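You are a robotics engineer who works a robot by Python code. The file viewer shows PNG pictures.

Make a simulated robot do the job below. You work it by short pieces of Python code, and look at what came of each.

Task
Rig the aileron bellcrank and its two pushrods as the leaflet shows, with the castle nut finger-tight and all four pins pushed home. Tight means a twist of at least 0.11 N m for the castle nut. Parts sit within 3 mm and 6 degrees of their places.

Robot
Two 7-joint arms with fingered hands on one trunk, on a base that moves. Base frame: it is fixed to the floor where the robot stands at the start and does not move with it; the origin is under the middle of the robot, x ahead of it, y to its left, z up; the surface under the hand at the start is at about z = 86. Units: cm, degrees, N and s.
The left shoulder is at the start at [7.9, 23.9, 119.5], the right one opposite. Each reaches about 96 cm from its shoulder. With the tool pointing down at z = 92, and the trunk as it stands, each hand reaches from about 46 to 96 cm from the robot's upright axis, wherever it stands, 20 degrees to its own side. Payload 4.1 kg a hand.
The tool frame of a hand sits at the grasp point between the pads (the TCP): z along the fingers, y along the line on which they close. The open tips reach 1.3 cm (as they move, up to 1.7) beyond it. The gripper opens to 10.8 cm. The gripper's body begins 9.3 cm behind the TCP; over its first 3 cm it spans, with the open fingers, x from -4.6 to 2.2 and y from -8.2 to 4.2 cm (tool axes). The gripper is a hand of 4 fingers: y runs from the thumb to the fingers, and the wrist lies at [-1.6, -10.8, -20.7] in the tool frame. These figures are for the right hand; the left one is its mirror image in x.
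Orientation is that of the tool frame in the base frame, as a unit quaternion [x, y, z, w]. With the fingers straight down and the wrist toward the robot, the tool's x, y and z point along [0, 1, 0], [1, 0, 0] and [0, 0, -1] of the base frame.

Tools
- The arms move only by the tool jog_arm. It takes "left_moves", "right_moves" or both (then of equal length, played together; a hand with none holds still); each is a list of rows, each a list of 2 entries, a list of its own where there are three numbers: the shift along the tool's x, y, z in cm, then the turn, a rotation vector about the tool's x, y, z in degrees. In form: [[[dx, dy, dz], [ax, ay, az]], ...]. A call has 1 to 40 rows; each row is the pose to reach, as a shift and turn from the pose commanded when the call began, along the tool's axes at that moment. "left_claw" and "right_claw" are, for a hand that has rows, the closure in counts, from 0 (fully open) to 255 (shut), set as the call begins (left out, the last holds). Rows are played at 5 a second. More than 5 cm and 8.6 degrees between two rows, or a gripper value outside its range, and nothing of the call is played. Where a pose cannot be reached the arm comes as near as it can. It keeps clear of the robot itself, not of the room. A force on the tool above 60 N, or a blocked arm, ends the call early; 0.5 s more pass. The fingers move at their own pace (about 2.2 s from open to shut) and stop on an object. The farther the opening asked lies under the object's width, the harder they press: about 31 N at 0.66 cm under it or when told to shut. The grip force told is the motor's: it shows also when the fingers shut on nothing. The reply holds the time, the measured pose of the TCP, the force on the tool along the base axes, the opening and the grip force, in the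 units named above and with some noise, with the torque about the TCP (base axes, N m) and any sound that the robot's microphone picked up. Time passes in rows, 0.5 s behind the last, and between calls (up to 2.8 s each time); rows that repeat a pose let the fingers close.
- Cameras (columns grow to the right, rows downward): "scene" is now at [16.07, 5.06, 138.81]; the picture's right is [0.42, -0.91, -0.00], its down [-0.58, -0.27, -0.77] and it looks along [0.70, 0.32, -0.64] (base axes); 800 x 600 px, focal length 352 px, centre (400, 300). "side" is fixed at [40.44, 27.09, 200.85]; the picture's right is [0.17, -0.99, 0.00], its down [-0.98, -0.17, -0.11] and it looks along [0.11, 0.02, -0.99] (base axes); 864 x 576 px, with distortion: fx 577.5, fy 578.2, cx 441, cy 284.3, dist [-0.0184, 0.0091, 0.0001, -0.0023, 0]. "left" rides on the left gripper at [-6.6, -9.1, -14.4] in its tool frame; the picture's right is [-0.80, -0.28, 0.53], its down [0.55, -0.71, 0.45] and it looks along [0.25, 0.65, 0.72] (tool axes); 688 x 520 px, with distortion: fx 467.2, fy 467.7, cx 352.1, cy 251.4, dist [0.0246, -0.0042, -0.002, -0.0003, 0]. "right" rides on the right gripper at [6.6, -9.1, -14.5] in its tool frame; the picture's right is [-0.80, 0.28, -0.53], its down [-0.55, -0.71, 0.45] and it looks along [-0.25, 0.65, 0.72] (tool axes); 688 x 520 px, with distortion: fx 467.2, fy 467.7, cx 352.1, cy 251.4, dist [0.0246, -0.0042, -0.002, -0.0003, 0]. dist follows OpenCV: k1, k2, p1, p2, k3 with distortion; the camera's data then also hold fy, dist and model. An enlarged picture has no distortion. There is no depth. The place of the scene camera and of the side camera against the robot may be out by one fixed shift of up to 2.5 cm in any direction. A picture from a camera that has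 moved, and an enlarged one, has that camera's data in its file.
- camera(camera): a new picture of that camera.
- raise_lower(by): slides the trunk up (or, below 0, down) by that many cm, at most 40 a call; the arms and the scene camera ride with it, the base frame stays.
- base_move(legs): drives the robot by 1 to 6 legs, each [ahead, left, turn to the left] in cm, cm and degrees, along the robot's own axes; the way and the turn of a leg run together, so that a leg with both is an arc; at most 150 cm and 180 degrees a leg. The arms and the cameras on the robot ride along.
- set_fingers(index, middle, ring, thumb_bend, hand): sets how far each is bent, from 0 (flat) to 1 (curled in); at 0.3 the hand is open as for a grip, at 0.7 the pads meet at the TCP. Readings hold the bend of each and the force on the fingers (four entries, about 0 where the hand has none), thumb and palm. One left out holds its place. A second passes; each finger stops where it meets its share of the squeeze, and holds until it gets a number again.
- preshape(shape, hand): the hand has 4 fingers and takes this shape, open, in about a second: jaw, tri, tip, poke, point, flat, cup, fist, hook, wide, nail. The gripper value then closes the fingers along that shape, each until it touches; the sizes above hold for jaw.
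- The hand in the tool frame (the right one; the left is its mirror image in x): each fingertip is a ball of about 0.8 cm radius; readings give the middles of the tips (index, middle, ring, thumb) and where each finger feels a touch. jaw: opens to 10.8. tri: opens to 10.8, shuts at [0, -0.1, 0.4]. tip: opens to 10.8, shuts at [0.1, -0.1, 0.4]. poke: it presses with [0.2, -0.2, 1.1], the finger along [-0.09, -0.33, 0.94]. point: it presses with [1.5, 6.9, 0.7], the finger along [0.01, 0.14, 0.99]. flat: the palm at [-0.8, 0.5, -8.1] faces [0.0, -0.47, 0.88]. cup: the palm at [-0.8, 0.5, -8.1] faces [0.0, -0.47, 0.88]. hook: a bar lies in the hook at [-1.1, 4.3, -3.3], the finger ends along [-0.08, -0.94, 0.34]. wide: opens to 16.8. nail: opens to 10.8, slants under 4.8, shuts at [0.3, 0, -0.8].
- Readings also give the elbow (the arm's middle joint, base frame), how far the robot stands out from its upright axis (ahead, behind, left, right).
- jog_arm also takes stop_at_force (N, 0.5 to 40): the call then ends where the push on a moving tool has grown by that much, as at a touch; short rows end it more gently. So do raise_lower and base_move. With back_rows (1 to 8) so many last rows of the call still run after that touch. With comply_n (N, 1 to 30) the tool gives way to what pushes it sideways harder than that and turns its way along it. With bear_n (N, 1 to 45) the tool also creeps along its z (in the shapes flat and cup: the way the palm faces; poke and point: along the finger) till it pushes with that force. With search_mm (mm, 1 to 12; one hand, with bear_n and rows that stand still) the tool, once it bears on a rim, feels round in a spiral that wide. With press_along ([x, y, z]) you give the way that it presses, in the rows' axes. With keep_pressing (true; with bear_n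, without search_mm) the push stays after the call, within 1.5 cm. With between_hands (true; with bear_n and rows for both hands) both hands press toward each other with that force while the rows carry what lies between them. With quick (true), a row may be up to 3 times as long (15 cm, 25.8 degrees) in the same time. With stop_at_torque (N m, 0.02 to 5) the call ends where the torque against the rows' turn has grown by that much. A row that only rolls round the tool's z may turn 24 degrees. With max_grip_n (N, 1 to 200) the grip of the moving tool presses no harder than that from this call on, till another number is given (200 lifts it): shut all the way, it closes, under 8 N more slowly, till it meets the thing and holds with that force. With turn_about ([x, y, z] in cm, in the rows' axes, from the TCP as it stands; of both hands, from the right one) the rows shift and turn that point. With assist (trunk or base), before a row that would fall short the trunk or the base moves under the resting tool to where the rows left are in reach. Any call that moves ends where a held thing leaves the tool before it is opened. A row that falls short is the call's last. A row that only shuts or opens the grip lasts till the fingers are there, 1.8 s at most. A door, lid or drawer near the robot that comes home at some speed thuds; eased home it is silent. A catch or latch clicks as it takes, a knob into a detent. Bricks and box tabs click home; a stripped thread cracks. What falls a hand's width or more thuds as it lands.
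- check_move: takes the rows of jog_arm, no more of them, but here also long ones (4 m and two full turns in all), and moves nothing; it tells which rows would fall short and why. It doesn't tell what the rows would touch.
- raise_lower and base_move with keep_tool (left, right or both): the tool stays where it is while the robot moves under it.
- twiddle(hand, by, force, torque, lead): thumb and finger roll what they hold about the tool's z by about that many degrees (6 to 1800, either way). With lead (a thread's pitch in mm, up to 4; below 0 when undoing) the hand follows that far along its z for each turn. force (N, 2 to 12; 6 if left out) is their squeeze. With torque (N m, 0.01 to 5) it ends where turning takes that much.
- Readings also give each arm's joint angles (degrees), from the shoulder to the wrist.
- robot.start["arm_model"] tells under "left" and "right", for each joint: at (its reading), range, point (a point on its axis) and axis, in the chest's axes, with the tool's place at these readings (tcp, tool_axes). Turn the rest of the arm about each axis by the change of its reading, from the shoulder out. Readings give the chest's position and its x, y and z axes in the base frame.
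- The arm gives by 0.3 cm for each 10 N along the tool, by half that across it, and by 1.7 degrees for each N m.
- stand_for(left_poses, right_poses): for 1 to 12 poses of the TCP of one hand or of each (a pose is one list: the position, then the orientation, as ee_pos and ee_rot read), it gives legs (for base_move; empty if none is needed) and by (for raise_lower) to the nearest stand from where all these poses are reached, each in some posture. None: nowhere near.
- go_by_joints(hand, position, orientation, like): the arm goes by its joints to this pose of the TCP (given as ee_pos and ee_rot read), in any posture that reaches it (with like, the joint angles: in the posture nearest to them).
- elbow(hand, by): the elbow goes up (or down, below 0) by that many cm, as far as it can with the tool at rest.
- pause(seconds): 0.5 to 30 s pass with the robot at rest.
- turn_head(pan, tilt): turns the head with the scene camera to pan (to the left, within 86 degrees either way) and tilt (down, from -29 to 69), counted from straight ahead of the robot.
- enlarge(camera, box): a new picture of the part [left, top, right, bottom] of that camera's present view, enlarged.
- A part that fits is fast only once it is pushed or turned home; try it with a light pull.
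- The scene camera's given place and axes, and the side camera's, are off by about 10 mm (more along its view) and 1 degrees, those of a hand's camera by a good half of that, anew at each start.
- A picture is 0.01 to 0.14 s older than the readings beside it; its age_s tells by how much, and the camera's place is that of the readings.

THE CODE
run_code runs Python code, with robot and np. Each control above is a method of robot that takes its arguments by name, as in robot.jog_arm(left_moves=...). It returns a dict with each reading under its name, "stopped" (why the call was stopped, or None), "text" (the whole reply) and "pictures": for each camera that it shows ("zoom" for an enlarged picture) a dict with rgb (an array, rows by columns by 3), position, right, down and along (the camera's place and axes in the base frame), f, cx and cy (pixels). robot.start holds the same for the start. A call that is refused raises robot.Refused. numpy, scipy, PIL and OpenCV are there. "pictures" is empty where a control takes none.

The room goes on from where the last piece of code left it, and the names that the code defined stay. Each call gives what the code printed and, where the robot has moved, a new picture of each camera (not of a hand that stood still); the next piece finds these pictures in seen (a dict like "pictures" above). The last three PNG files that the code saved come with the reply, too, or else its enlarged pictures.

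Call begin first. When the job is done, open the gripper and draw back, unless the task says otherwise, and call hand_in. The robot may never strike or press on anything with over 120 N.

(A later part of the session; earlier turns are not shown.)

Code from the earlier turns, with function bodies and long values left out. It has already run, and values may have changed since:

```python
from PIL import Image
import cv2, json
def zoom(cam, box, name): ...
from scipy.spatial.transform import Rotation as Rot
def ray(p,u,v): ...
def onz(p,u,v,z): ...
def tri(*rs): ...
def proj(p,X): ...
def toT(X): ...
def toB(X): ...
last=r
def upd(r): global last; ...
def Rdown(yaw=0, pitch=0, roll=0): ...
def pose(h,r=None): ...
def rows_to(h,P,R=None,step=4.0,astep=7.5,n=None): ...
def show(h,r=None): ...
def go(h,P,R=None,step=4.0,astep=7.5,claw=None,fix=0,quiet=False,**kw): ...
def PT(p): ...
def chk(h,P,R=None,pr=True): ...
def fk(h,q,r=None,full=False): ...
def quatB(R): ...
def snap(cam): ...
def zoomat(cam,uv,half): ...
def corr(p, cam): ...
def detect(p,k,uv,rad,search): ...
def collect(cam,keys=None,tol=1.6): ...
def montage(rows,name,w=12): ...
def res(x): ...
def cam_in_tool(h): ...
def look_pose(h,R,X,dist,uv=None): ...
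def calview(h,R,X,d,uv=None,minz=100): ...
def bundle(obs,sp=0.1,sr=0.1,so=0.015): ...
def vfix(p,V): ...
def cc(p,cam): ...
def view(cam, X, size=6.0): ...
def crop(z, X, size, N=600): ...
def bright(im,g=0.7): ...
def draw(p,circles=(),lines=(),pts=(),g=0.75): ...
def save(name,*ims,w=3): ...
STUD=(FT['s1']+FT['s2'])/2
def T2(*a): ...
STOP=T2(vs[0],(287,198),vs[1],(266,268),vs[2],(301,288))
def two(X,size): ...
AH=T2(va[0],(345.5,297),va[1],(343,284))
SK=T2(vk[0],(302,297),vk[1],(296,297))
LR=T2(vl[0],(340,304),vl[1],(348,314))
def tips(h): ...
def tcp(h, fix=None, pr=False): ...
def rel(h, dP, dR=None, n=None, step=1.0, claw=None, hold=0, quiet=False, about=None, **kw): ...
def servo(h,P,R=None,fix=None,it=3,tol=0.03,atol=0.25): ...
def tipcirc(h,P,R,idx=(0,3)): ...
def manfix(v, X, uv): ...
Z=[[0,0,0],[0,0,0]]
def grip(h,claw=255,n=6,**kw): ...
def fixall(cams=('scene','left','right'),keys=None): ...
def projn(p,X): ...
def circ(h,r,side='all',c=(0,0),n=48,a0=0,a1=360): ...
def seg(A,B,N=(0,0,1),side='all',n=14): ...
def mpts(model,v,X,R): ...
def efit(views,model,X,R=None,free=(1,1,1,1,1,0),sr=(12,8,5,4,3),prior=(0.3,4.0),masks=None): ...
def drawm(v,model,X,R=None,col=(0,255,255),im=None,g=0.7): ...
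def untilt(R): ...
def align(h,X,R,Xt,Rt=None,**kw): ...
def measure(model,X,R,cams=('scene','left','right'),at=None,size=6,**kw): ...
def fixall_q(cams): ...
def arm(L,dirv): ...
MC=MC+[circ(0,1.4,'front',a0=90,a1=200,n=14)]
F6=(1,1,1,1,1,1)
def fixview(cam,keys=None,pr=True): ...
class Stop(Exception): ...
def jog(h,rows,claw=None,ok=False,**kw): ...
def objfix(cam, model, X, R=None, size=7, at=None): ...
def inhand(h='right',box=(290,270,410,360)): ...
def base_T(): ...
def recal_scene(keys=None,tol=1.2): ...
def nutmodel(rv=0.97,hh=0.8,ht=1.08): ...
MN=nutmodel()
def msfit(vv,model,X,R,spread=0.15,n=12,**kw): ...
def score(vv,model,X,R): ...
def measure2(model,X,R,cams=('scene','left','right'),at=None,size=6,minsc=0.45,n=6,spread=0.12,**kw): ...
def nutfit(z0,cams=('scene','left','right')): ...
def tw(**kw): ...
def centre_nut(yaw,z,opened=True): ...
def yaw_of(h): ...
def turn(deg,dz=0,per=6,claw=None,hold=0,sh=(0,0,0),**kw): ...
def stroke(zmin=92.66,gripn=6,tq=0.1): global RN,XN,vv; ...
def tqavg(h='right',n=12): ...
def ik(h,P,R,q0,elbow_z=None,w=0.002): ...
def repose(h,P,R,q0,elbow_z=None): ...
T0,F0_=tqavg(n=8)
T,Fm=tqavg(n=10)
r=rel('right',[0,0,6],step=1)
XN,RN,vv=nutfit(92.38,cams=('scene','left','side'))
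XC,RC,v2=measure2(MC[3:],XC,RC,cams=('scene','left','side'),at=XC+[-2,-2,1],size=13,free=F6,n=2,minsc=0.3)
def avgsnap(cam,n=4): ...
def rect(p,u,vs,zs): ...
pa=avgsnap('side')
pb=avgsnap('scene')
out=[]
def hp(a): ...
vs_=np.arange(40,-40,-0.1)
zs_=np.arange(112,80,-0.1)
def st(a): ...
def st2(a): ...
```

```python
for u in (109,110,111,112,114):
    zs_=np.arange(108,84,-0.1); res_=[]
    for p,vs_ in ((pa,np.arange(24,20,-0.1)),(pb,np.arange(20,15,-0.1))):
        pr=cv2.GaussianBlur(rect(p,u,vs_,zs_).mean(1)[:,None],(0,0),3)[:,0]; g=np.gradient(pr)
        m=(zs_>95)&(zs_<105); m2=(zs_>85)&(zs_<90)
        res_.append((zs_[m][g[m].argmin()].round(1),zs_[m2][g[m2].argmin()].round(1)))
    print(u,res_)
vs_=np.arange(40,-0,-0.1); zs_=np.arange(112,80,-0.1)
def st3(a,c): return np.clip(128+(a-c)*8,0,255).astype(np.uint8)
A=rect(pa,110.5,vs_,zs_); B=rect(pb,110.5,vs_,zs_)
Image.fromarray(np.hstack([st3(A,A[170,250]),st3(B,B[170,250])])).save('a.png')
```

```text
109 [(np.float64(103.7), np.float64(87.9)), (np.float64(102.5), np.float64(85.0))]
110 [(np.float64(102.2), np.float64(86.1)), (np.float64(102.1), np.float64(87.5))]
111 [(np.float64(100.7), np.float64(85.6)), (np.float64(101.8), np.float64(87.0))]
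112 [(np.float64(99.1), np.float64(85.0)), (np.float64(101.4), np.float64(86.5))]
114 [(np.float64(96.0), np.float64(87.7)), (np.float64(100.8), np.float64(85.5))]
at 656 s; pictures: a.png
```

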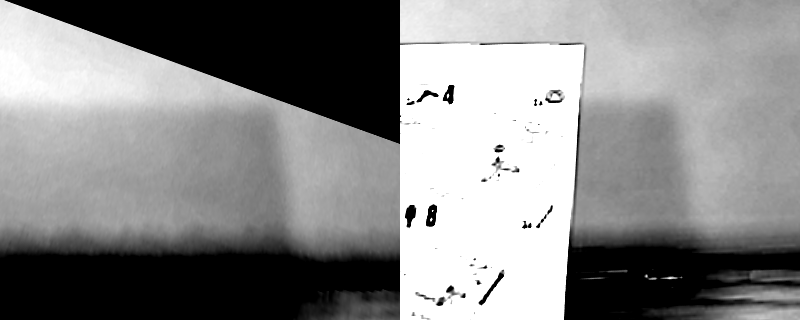

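```python
r=jog('right',[Z]*2,100,max_grip_n=8)
r=upd(robot.preshape(shape='point',hand='right')); print(r['right_bend'],tips('right').tolist())
go('left',[46,42,110],Rdown(-50,-10),step=3)
go('right',[60,-14,106],Rdown(30))
r=upd(robot.base_move(legs=[[14,15,0]])); print(r['stopped'],base_T(),r['stands out'],r['chest position'])
r=upd(robot.turn_head(pan=-15,tilt=38))
show('left');show('right')
Rp=Rdown(30); TIP=np.array([1.5,6.9,0.7])
for nm,X in (('start',[105.65,12.06,87.2]),('end',[100.5,-14,87.2])):
    print(nm,chk('right',np.array(X)-Rp@TIP,Rp,False)['text'][:200].replace('\n',' '))
print(chk('right',[102.5,0.8,87],Rdown(7),False)['text'][:200])
recal_scene()
P,R=tcp('right'); save('a.png',view('scene',P+[0,0,4],22),view('side',P+[0,0,4],22))
```

```text
[0.25, 0.98, 0.97, 0.94] [[1.51, 7.11, -0.2], [-1.12, -0.81, -5.87], [-2.57, -1.09, -6.27], [1.2, 3.66, -2.82]]
left T [ 45.91  42.31 110.05] ypr [-50.1 -10.5  -0. ] F [ 0.4 -0.7  0.5] tq [-0.02  0.01 -0.04] w 10.55 gf 0.1 stop None
right T [ 60.16 -13.94 106.09] ypr [29.8  0.1 -0. ] F [ 0.3 -1.4  0.2] tq [0.02 0.01 0.03] w 0.0 gf 0.1 stop None
None (array([14.507, 21.161]), np.float64(0.11036857737606098)) [66.1, 28.9, 69.1, 60.8] [5.11, 25.51, 117.77]
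left T [ 60.4   56.97 110.07] ypr [-50.2 -10.2  -0.2] F [-1.  -0.3  0. ] tq [-0.03  0.    0.03] w 10.55 gf 0.1 stop None
right T [ 74.29   0.75 106.06] ypr [29.8  0.2 -0.2] F [-0.4  0.8 -0.2] tq [ 0.   -0.02  0.03] w 0.0 gf 0.1 stop None
start every row is in reach right fingertips at the last pose, as now bent (base frame): [[92.0, 52.9, 87.9], [89.6, 45.4, 94.0], [90.8, 44.2, 94.7], [90.4, 50.0, 90.8]]
end every row is in reach right fingertips at the last pose, as now bent (base frame): [[97.6, 27.0, 87.9], [95.2, 19.4, 94.0], [96.4, 18.3, 94.7], [96.0, 24.1, 90.8]]
every row is in reach
right fingertips at the last pose, as now bent (base frame): [[98.7, 46.2, 87.0], [93.6, 40.2, 93.1], [94.2, 38.7, 93.8], [96.1, 44.2, 89.9]]
recal ['cFR', 'cBR', 'cBL', 's1', 'apiv'] [ 0.38  0.11 -0.43] [-0.01 -0.02 -0.01] 0.004877283951946865
at 665 s; pictures: scene, right, left, side, a.png
```

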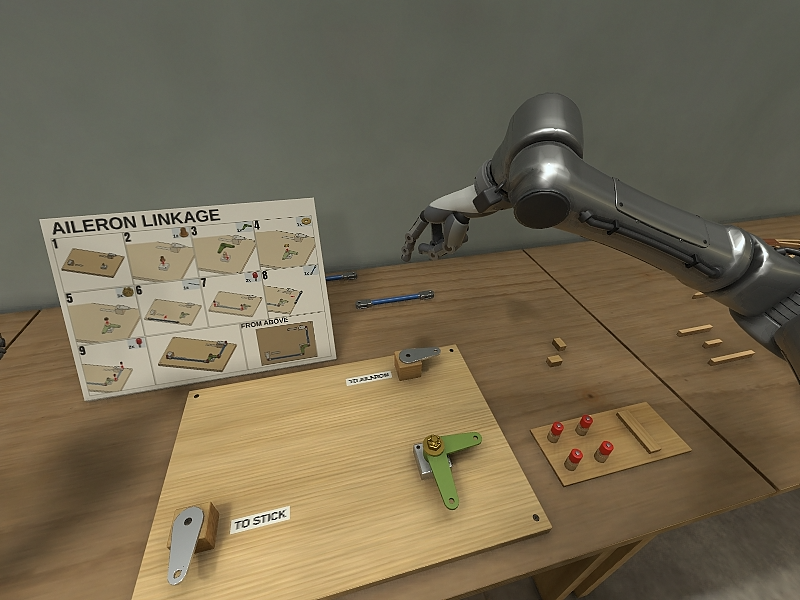

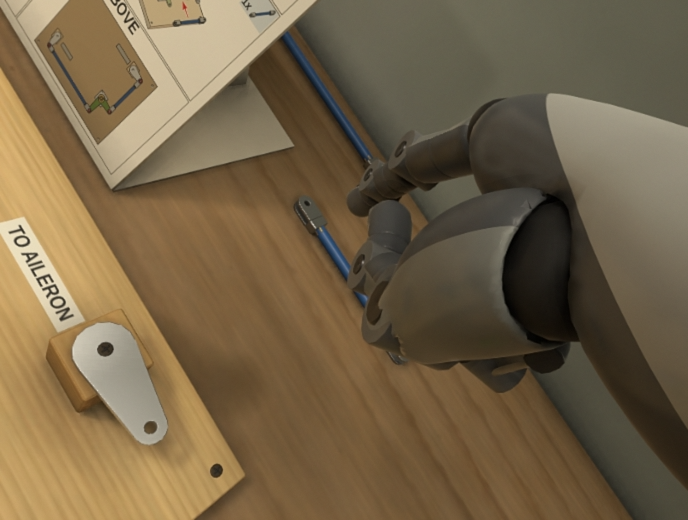

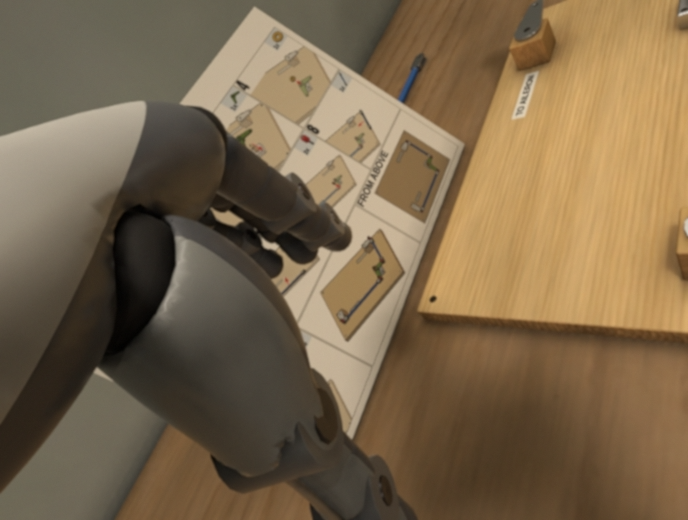

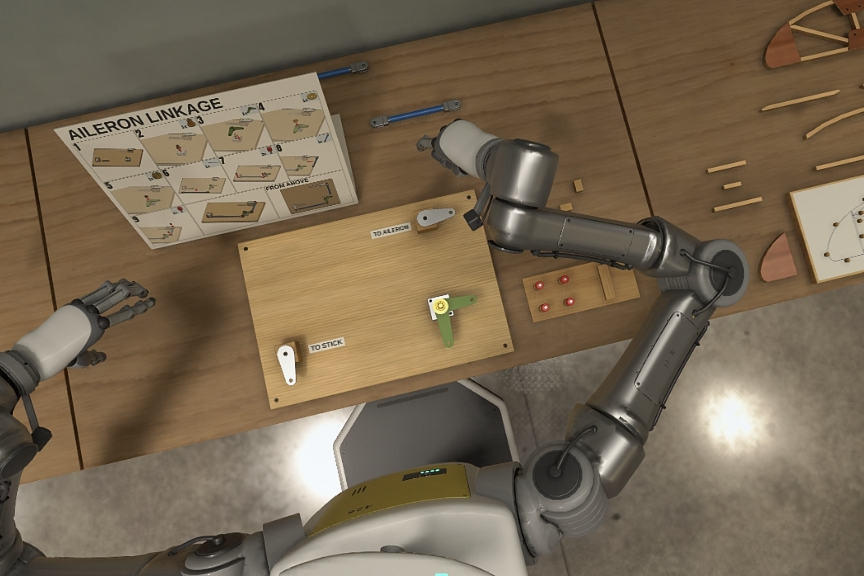

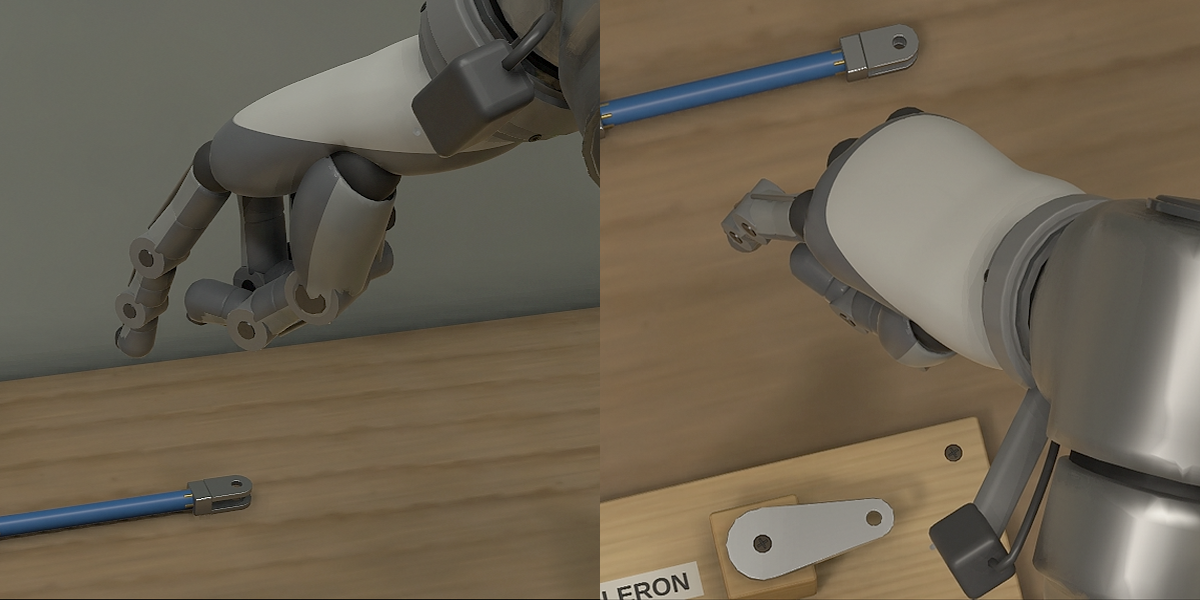

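```python
def clevis(x0,s):
    # hole centre (top face) at x=x0, open end toward s*x
    a=0 if s>0 else 180; M=[circ(0,.335,c=(x0,0),n=20),circ(0,1.0,c=(x0,0),n=16,a0=a-85,a1=a+85)]
    for h in (-0.3,-0.9,-1.2): M.append(circ(h,1.0,'front',c=(x0,0),n=16,a0=a-85,a1=a+85))
    for y in (1,-1):
        M.append(seg([x0,y,0],[x0-s*2.6,y,0],n=10))
        M.append(seg([x0,y,-1.2],[x0-s*2.6,y,-1.2],[0,y,0],'front',n=10))
        for h in (-0.3,-0.9): M.append(seg([x0,y,h],[x0-s*1.65,y,h],[0,y,0],'front',n=7))
        M.append(seg([x0-s*2.6,y,0],[x0-s*2.6,y,-1.2],[0,y,0],'front',n=4))
    M.append(seg([x0-s*2.6,1,0],[x0-s*2.6,-1,0],n=8)); M.append(seg([x0-s*1.65,1,0],[x0-s*1.65,-1,0],n=8))
    return M
MCL=clevis(0,1)
def Rz(a): return Rot.from_euler('z',a,degrees=True).as_matrix()
TIP=np.array([1.51,7.11,-0.2])
go('right',np.array([100,6,96])-Rp@TIP,Rp,step=3)
go('right',np.array([LR[0]-1,LR[1]-1,91.5])-Rp@TIP,Rp,step=1.5,stop_at_force=4)
go('right',np.array([LR[0],LR[1],89.3])-Rp@TIP,Rp,step=0.6,stop_at_force=3)
fixview('scene')
vv=[view(c,LR+[0,0.5,0.5],8) for c in ('scene','side','right')]
XL,RL=efit(vv[:2],MCL,LR,Rz(-90),free=(1,1,1,0,0,1))
v,Xr=objfix('right',MCL,XL,RL,size=8)
P,R=tcp('right'); tp=P+R@tips('right')[0]; print(tp,tp-XL,Xr-XL)
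vv[2]=view('right',LR+[0,0.5,0.5],8)
save('a.png',*[drawm(v,MCL,XL,RL,im=draw(v,[(tp,0.75,(255,255,0))],pts=[tp])) for v in vv])
```

```text
right T [94.78  0.95 95.73] ypr [29.7  0.5 -0. ] F [0.8 0.1 0.7] tq [-0.03 -0.03  0.  ] w 0.0 gf 0.0 stop None
right T [99.12  6.38 91.46] ypr [30.1 -0.1 -0.1] F [1.2 0.3 1. ] tq [-0.01 -0.02  0.04] w 0.0 gf 0.0 stop None
right T [100.15   7.11  89.17] ypr [30.1 -0.1 -0.1] F [-0.2  0.1  0.3] tq [-0.04 -0.01  0.02] w 0.0 gf 0.0 stop None
fix scene ['cBR', 'cBL', 's1', 'apiv'] of 4 [ 0.004  0.005 -0.007] [0.006 0.004 0.005] chi 0.1
fit [105.744  12.139  87.118] rot [ -0.   -0.  -90.8] inl 163 / 208
fix right [] of 0 [0. 0. 0.] [0. 0. 0.] chi 0.0
fit [105.762  12.098  87.118] rot [ -0.   -0.  -90.8] inl 94 / 109
[105.081  11.788  89.183] [-0.662 -0.351  2.065] [ 0.019 -0.041  0.   ]
at 673 s; pictures: scene, right, side, a.png
```

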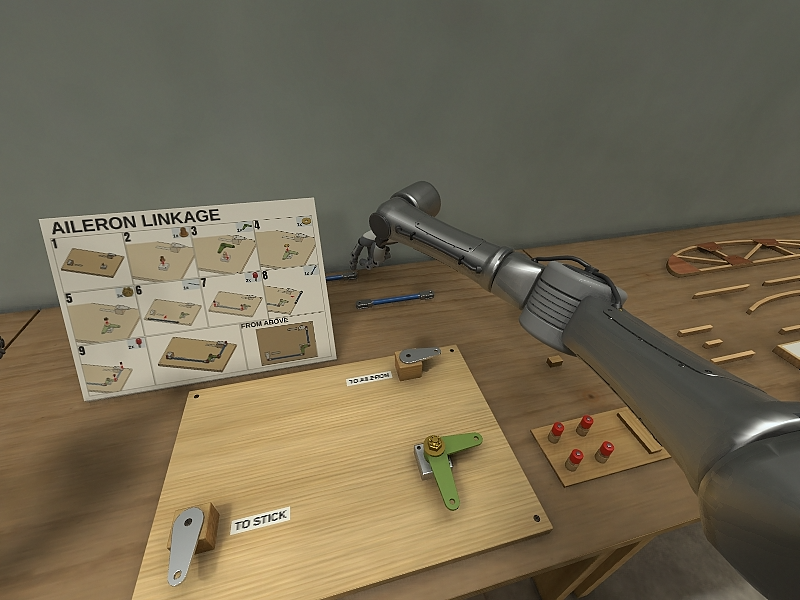

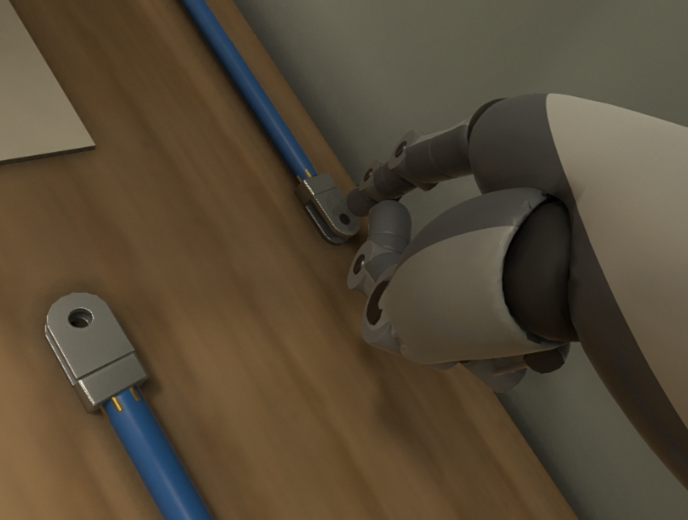

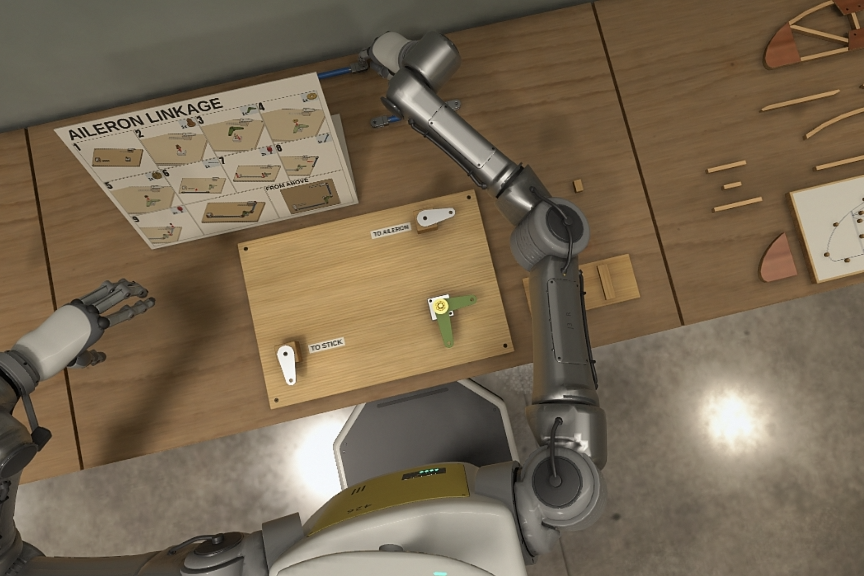

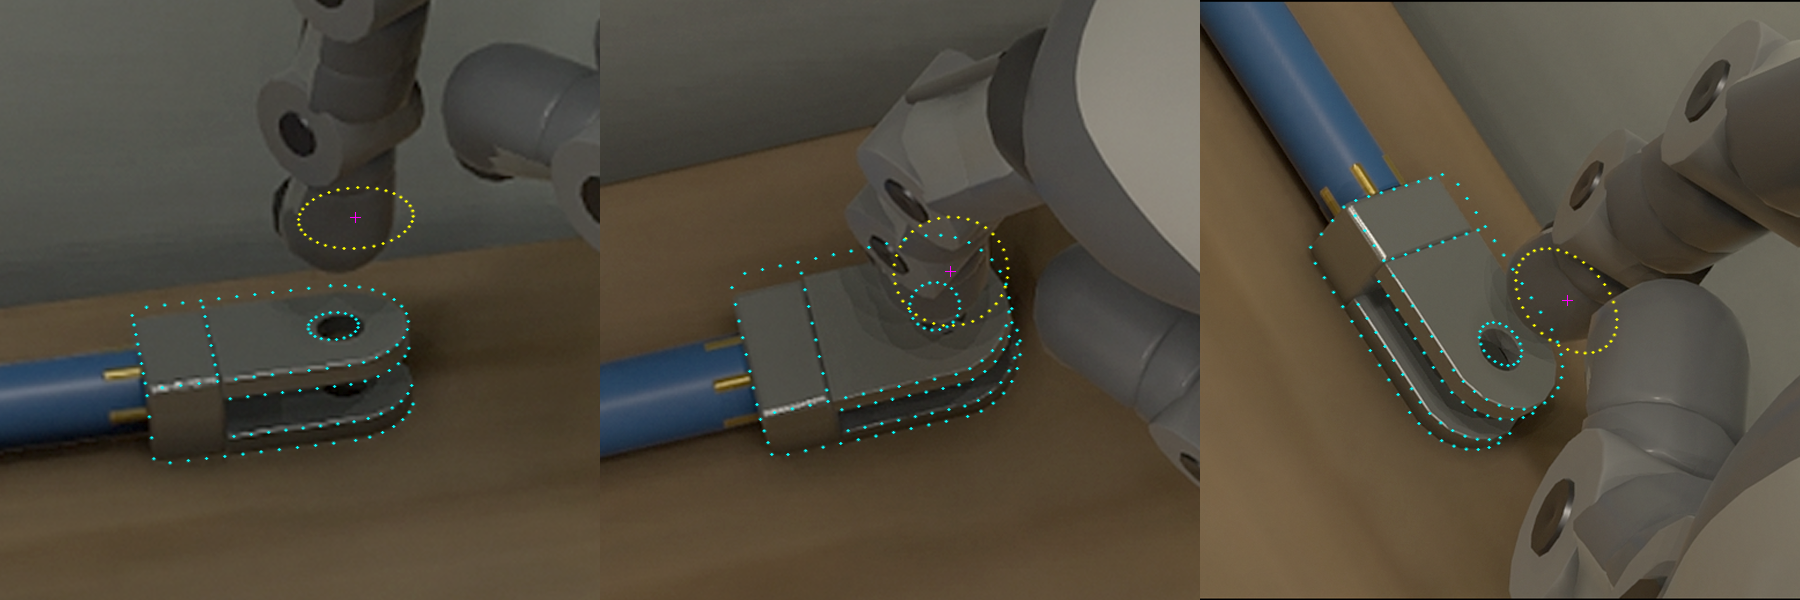

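```python
ps={c:snap(c) for c in ['scene','side','right','left']}
save('a.png',cv2.resize(bright(ps['scene']['rgb'],.75),(800,600)),cv2.resize(bright(ps['side']['rgb'],.75),(900,600)))
vv=[view(c,[105.6,12.1,87.5],10) for c in ['scene','side','right']]
save('b.png',*[drawm(v,MCL,XL,RL) for v in vv])
show('right'); print(tips('right'))
```

```text
right T [100.15   7.11  89.17] ypr [30.1 -0.1 -0.1] F [-0.2  0.1  0.3] tq [-0.04 -0.01  0.02] w 0.0 gf 0.0 stop None
[[ 1.45  6.64  0.  ]
 [-1.1  -0.72 -6.13]
 [-2.68 -0.97 -6.79]
 [ 1.07  3.4  -2.86]]
at 673 s; pictures: a.png, b.png
```

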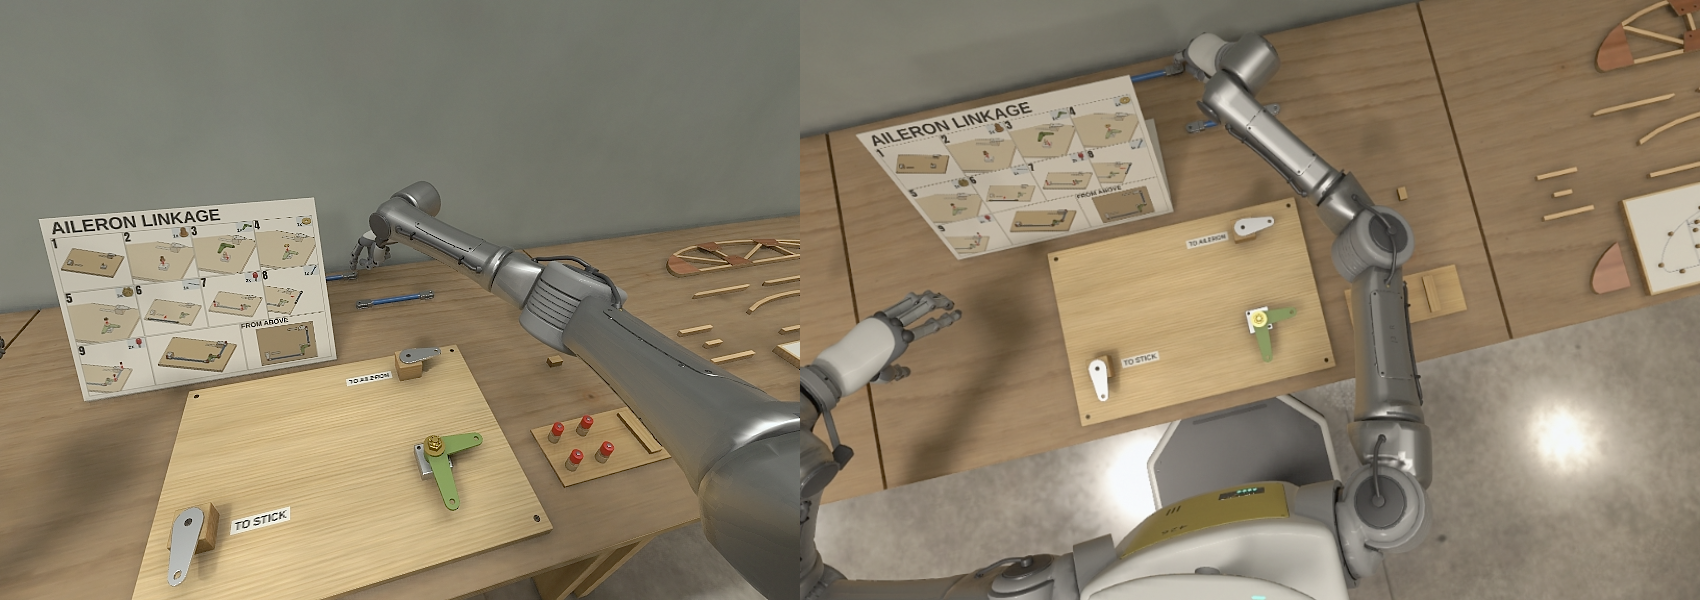

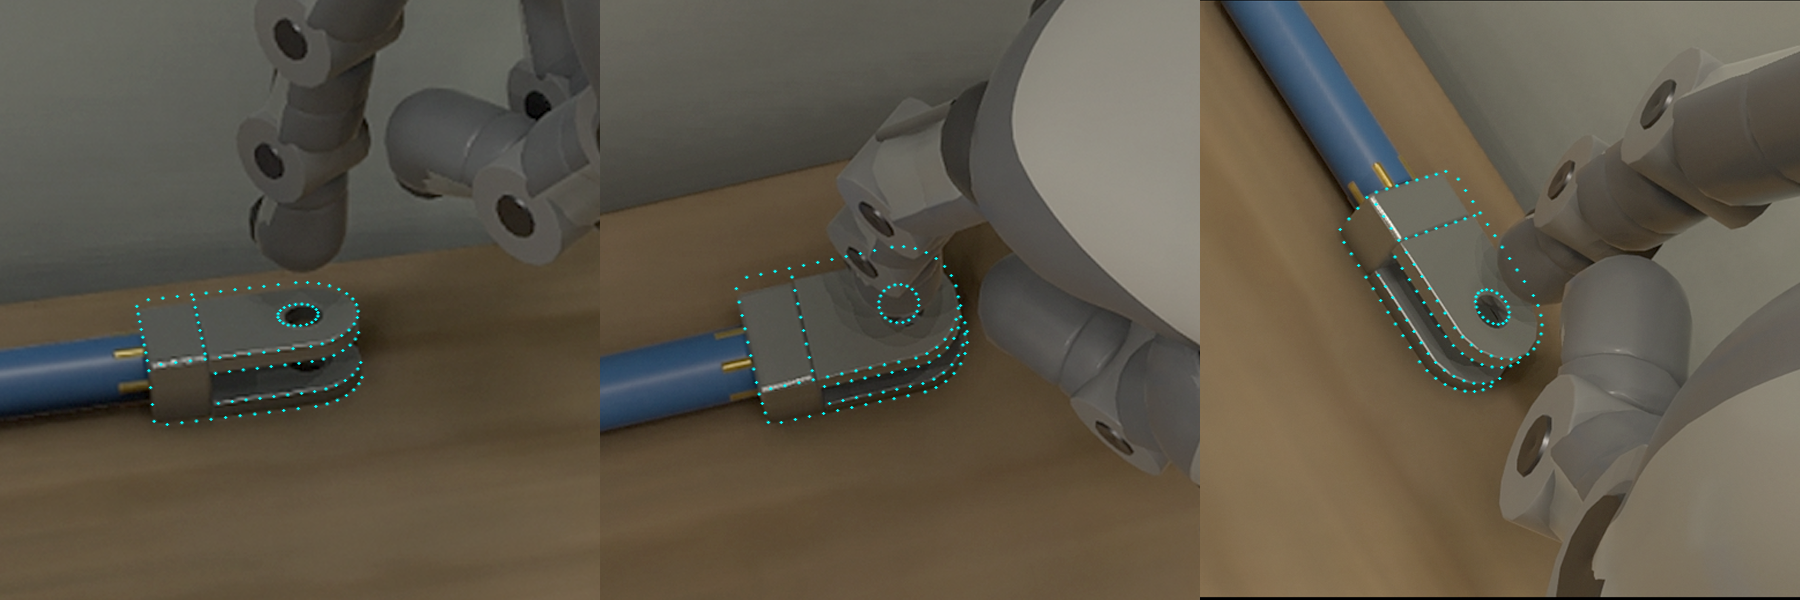

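```python
B=T2(vv[0],(302,226),vv[2],(345,256))
P,R=pose('right'); print(P+R@np.array([1.45,6.64,0]), P+R@np.array(TIP), XL)
print(last['text'][:1500])
```

```text
[105.259  12.017  89.167] [0.024 0.024]
[105.167  11.698  89.185] [105.543  11.986  89.386] [105.744  12.139  87.118]
time: 672.5
left_ee_pos: [32.62, 76.21, 109.95]
left_ee_rot: [0.848, 0.522, 0.045, 0.077]
left_ft_force: [0.2, -0.4, 0.2]
left_wrist_torque: [0.04, -0.01, -0.03]
left_grip_width: 10.55
left_grasp_force: 0.0
left_shape: jaw
left_bend: [0.32, 0.3, 0.3, 0.31]
left_finger forces: [0.0, 0.0, 0.0, 0.1, 0.1, 0.0]
left_fingertips: [[-0.77, 5.73, 0.55], [1.1, 6.23, 0.41], [2.75, 6.2, 0.05], [0.69, -6.09, 0.17]]
left_joint angles: [7.3, 74.3, 26.7, 134.3, 105.0, -77.6, -2.2]
left_elbow: [-8.37, 86.14, 109.41]
right_ee_pos: [89.02, 46.44, 89.17]
right_ee_rot: [0.312, 0.95, 0.001, 0.001]
right_ft_force: [-0.2, 0.0, 0.3]
right_wrist_torque: [-0.03, -0.02, 0.02]
right_grip_width: 0.0
right_grasp_force: 0.0
right_shape: point
right_bend: [0.28, 0.99, 1.0, 0.98]
right_finger forces: [0.0, 0.0, 0.1, 0.1, 0.0, 0.0]
right_fingertips: [[1.45, 6.64, 0.0], [-1.1, -0.72, -6.13], [-2.68, -0.97, -6.79], [1.07, 3.4, -2.86]]
right_joint angles: [65.9, 29.0, -48.3, 59.4, 60.2, -58.5, 6.5]
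right_elbow: [58.77, 12.82, 107.98]
right joints allow a turn about the tool's z of: [90.0, -20.0]
trunk travel left (down, up): [-68.6, 25.4]
robot x, y, heading: [4.86, 25.18, 23.6]
stands out: [92.0, 28.9, 69.2, 41.1]
chest position: [5.06, 25.61, 117.82]
chest axes: [[0.9161, 0.4008, -0.004], [-0.4009, 0.9161, -0.0013], [0.0032, 0.0028, 1.0]]
head pan, tilt: [-15.1, 38.0]
at 673 s; pictures: none, as the robot has not moved
```

```python
rel('right',[0.45,0.1,-0.75],n=3,hold=1)
vv=[view(c,[105.6,12.1,87.5],8) for c in ['scene','side','right']]
save('b.png',*[drawm(v,MCL,XL,RL) for v in vv]); print(tips('right'))
```

```text
right T [100.77   7.22  88.27] ypr [30.3 -0.1 -0.1] F [-0.   0.2 -0.6] tq [ 0.01 -0.    0.02] w 0.0 gf 0.1 stop None
[[ 1.45  6.64  0.  ]
 [-1.1  -0.72 -6.13]
 [-2.68 -0.97 -6.79]
 [ 1.07  3.4  -2.86]]
at 674 s; pictures: scene, right, side, b.png
```

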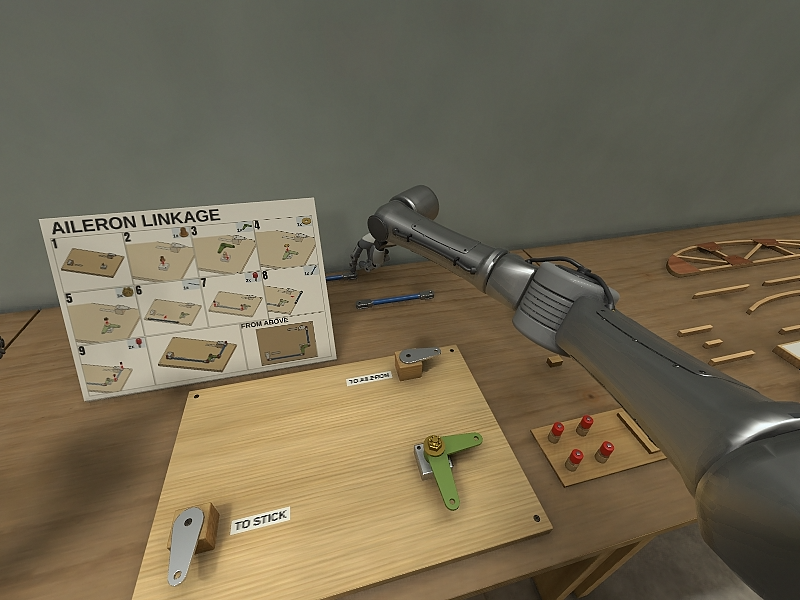

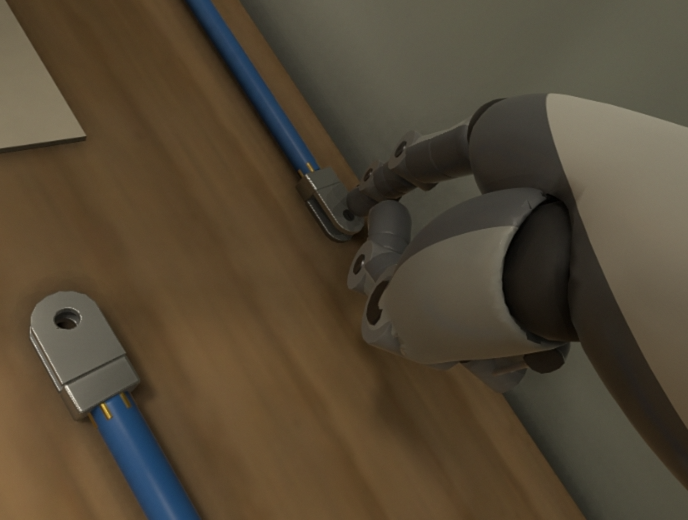

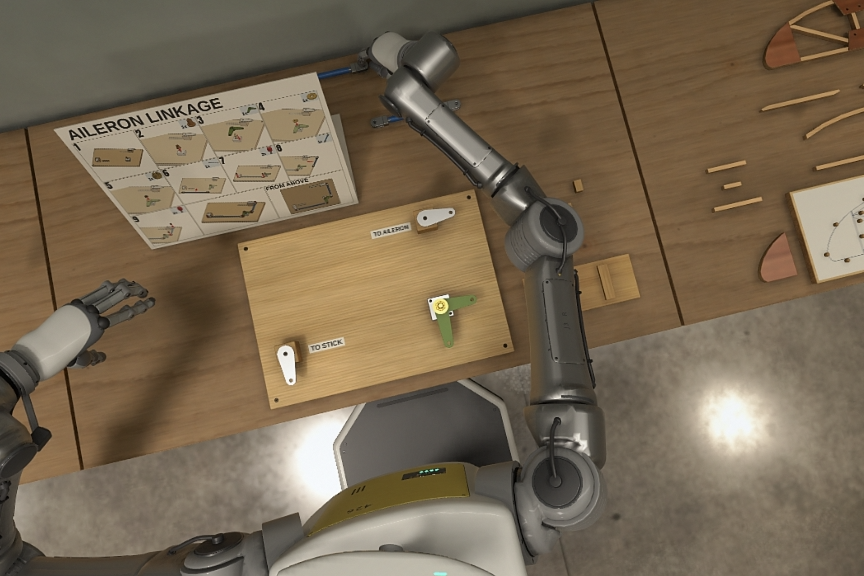

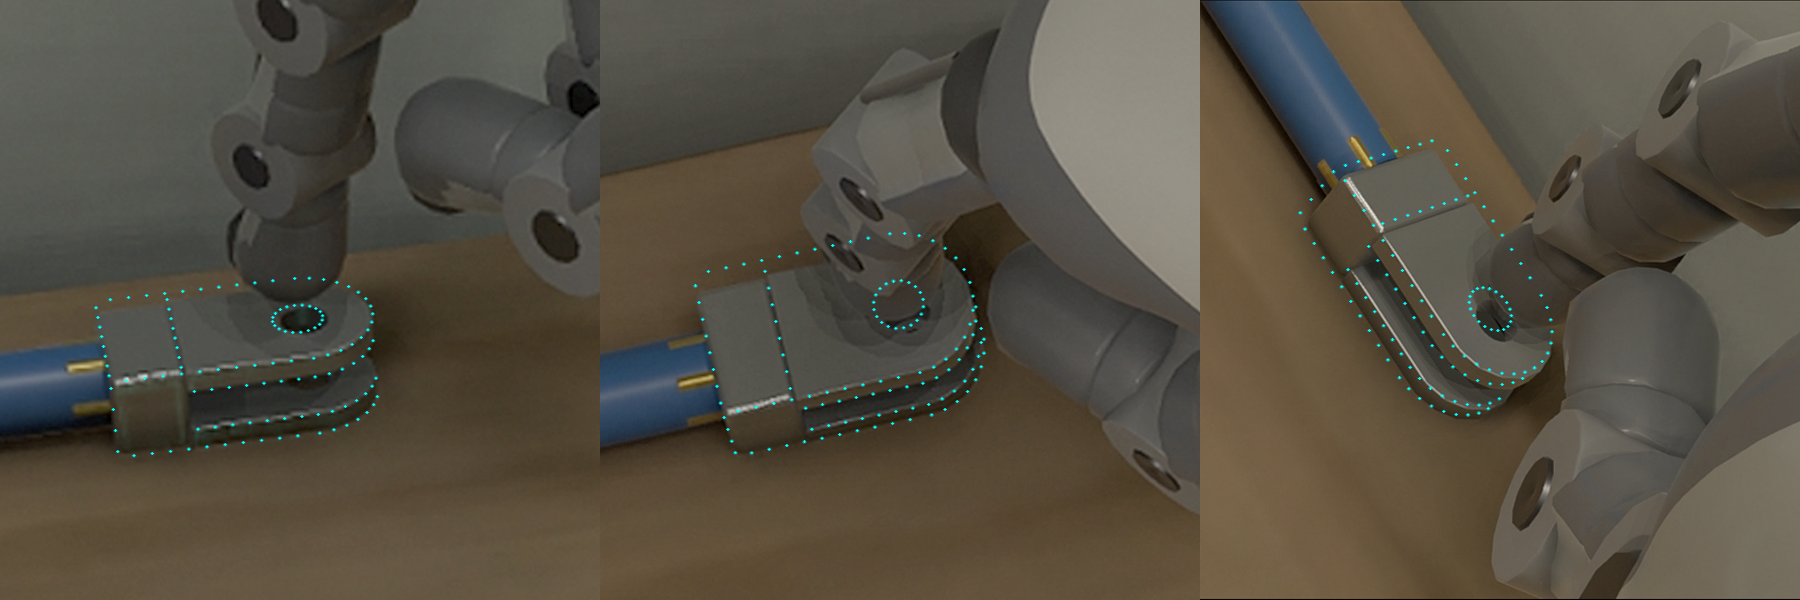

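```python
rel('right',[-0.05,-0.06,-0.2],n=1)
r=jog('right',[Z]*8,bear_n=3,press_along=[0,0,1]); show('right'); print(r['right_finger forces'],tips('right')[0])
v1=[view(c,[105.6,12.1,87.5],8) for c in ['scene','right']]
r=rel('right',[-0.5,-3,0],step=0.5,bear_n=3,press_along=[0,0,1]); print(r['right_finger forces'],tips('right')[0])
v2=[view(c,[105.1,9.1,87.5],8) for c in ['scene','right']]
save('b.png',*v1,*v2,w=2)
```

```text
right T [100.72   7.13  88.24] ypr [30.  -0.1 -0.1] F [ 0.6 -0.1  0. ] tq [0.01 0.02 0.  ] w 0.0 gf 0.2 stop None
right T [100.71   7.26  87.69] ypr [30.3 -0.5 -0.2] F [-0.3 -0.3  1.6] tq [ 0.1  -0.17  0.02] w 0.0 gf 0.0 stop None
[2.7, 0.1, 0.1, 0.0, 0.1, 0.0] [1.47 6.8  0.04]
right T [100.27   4.18  87.33] ypr [30.3 -0.1 -0.1] F [-0.6  0.2  0. ] tq [-0.01 -0.02 -0.04] w 0.0 gf 0.1 stop None
[0.0, 0.0, 0.1, 0.1, 0.1, 0.0] [1.47 6.8  0.04]
at 678 s; pictures: scene, right, side, b.png
```

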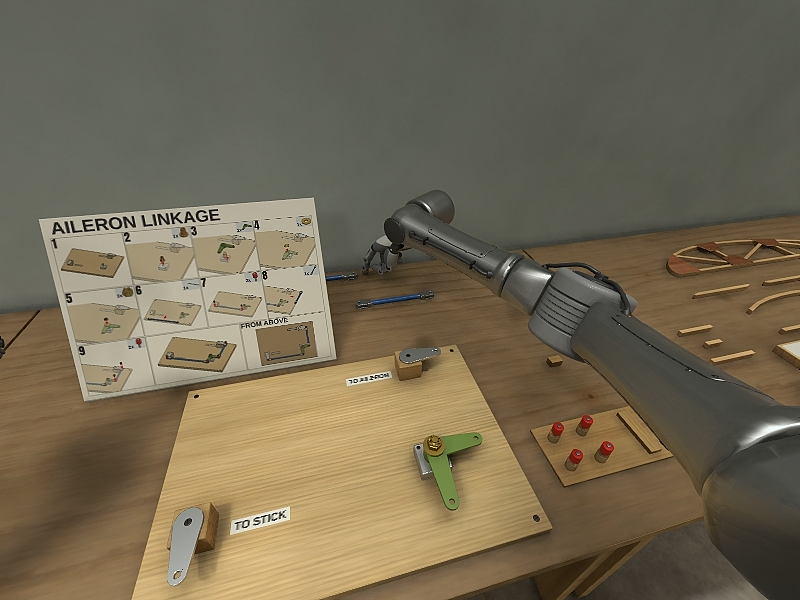

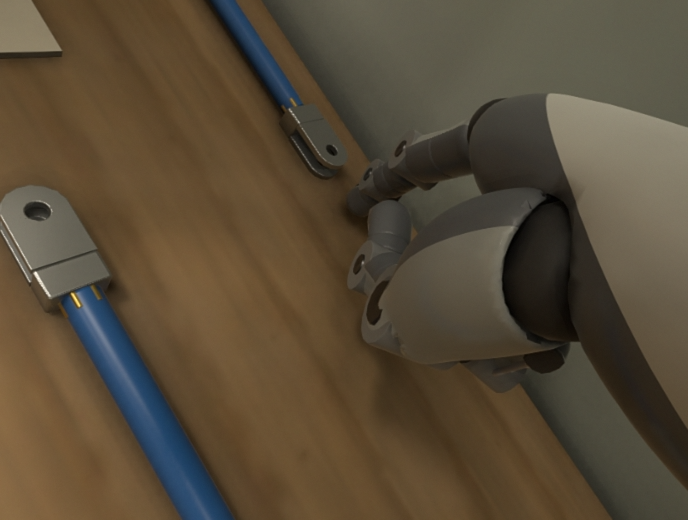

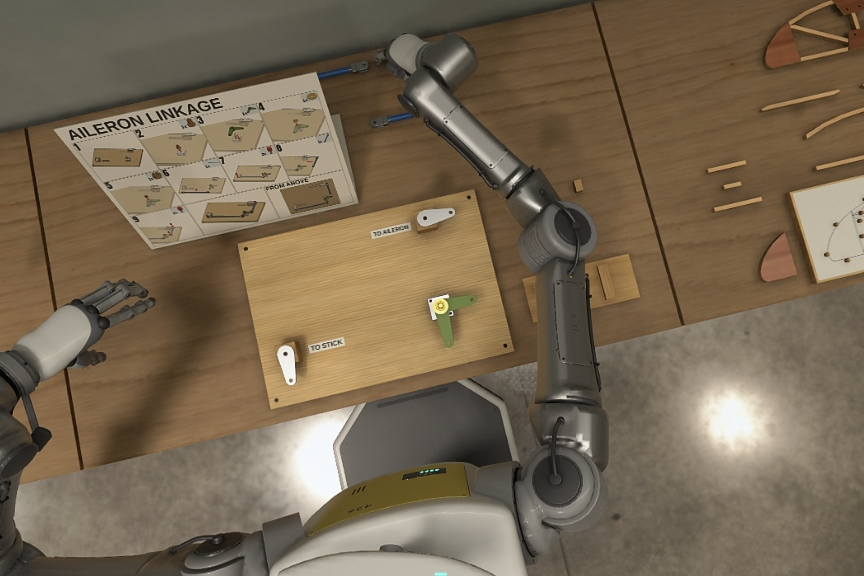

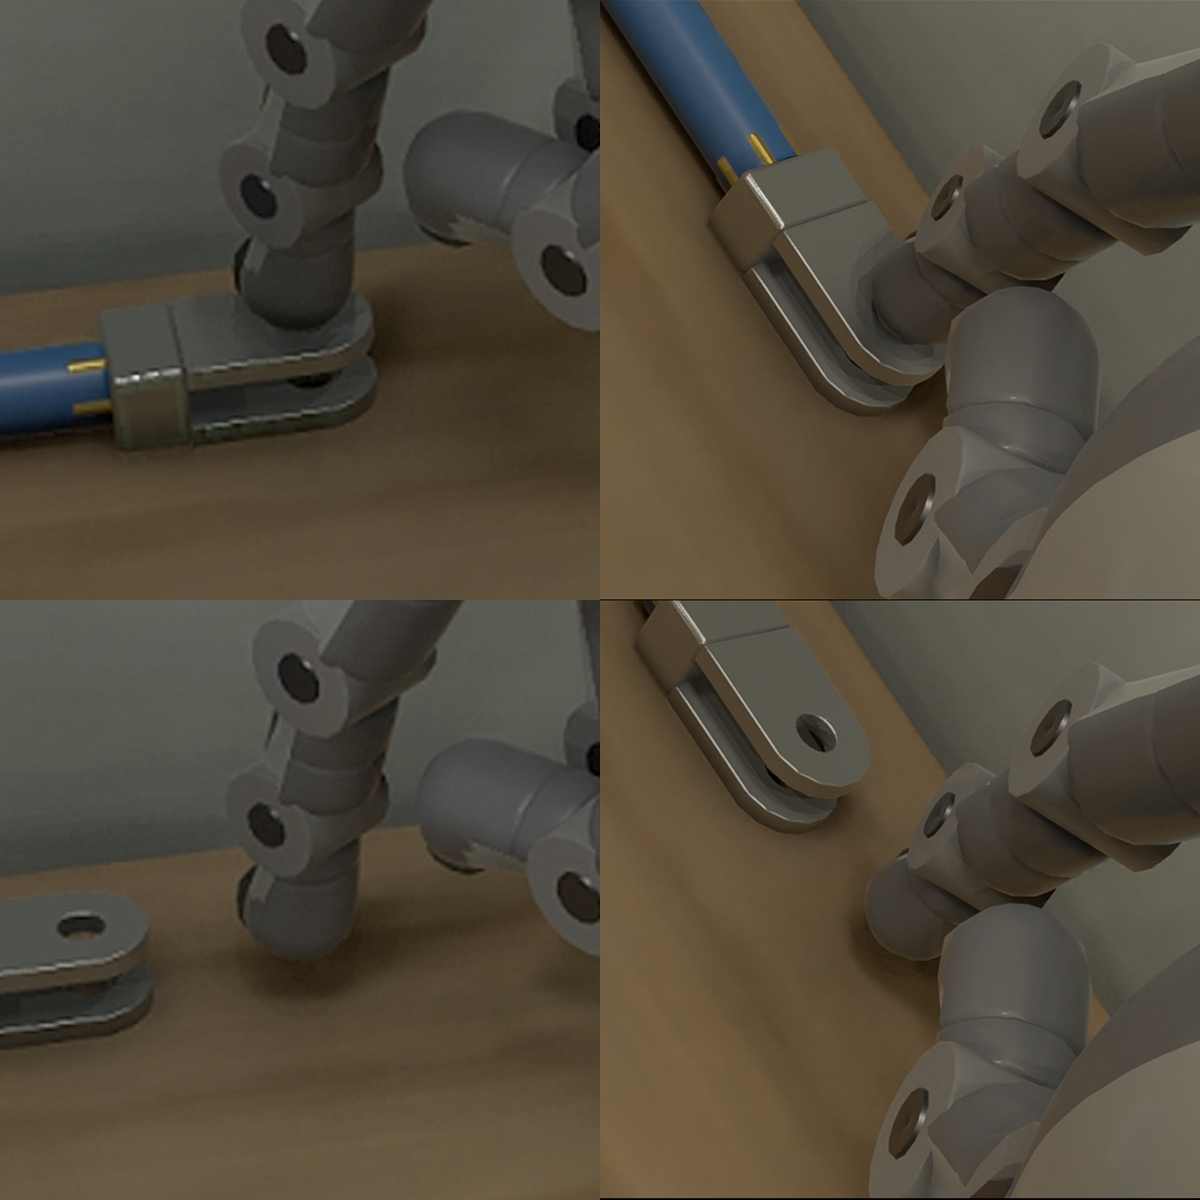

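```python
rel('right',[0,0,1.4],n=2)
rel('right',[0.42,2.95,0],n=3,hold=1)
vv=[view(c,[105.6,12.1,87.5],8) for c in ['scene','side','right']]
XL,RL=msfit([vv[0],vv[2]],MCL,XL,RL,free=(1,1,0,0,0,1),n=4)
save('b.png',*[drawm(v,MCL,XL,RL) for v in vv]); print(tips('right'))
```

```text
right T [100.18   4.12  88.68] ypr [30.  -0.3 -0.1] F [-0.1 -0.2 -0.5] tq [-0.03 -0.02  0.  ] w 0.0 gf 0.0 stop None
right T [100.45   7.35  88.89] ypr [30.1 -0.  -0.1] F [0.5 0.2 0.2] tq [-0.03 -0.02  0.01] w 0.0 gf 0.1 stop None
fit [105.953  12.059  86.98 ] rot [ -0.  -0. -91.] inl 150 / 199 score [0.85 0.67]
[[ 1.47  6.8   0.04]
 [-1.1  -0.72 -6.13]
 [-2.68 -0.97 -6.79]
 [ 1.07  3.4  -2.86]]
at 680 s; pictures: scene, right, side, b.png
```

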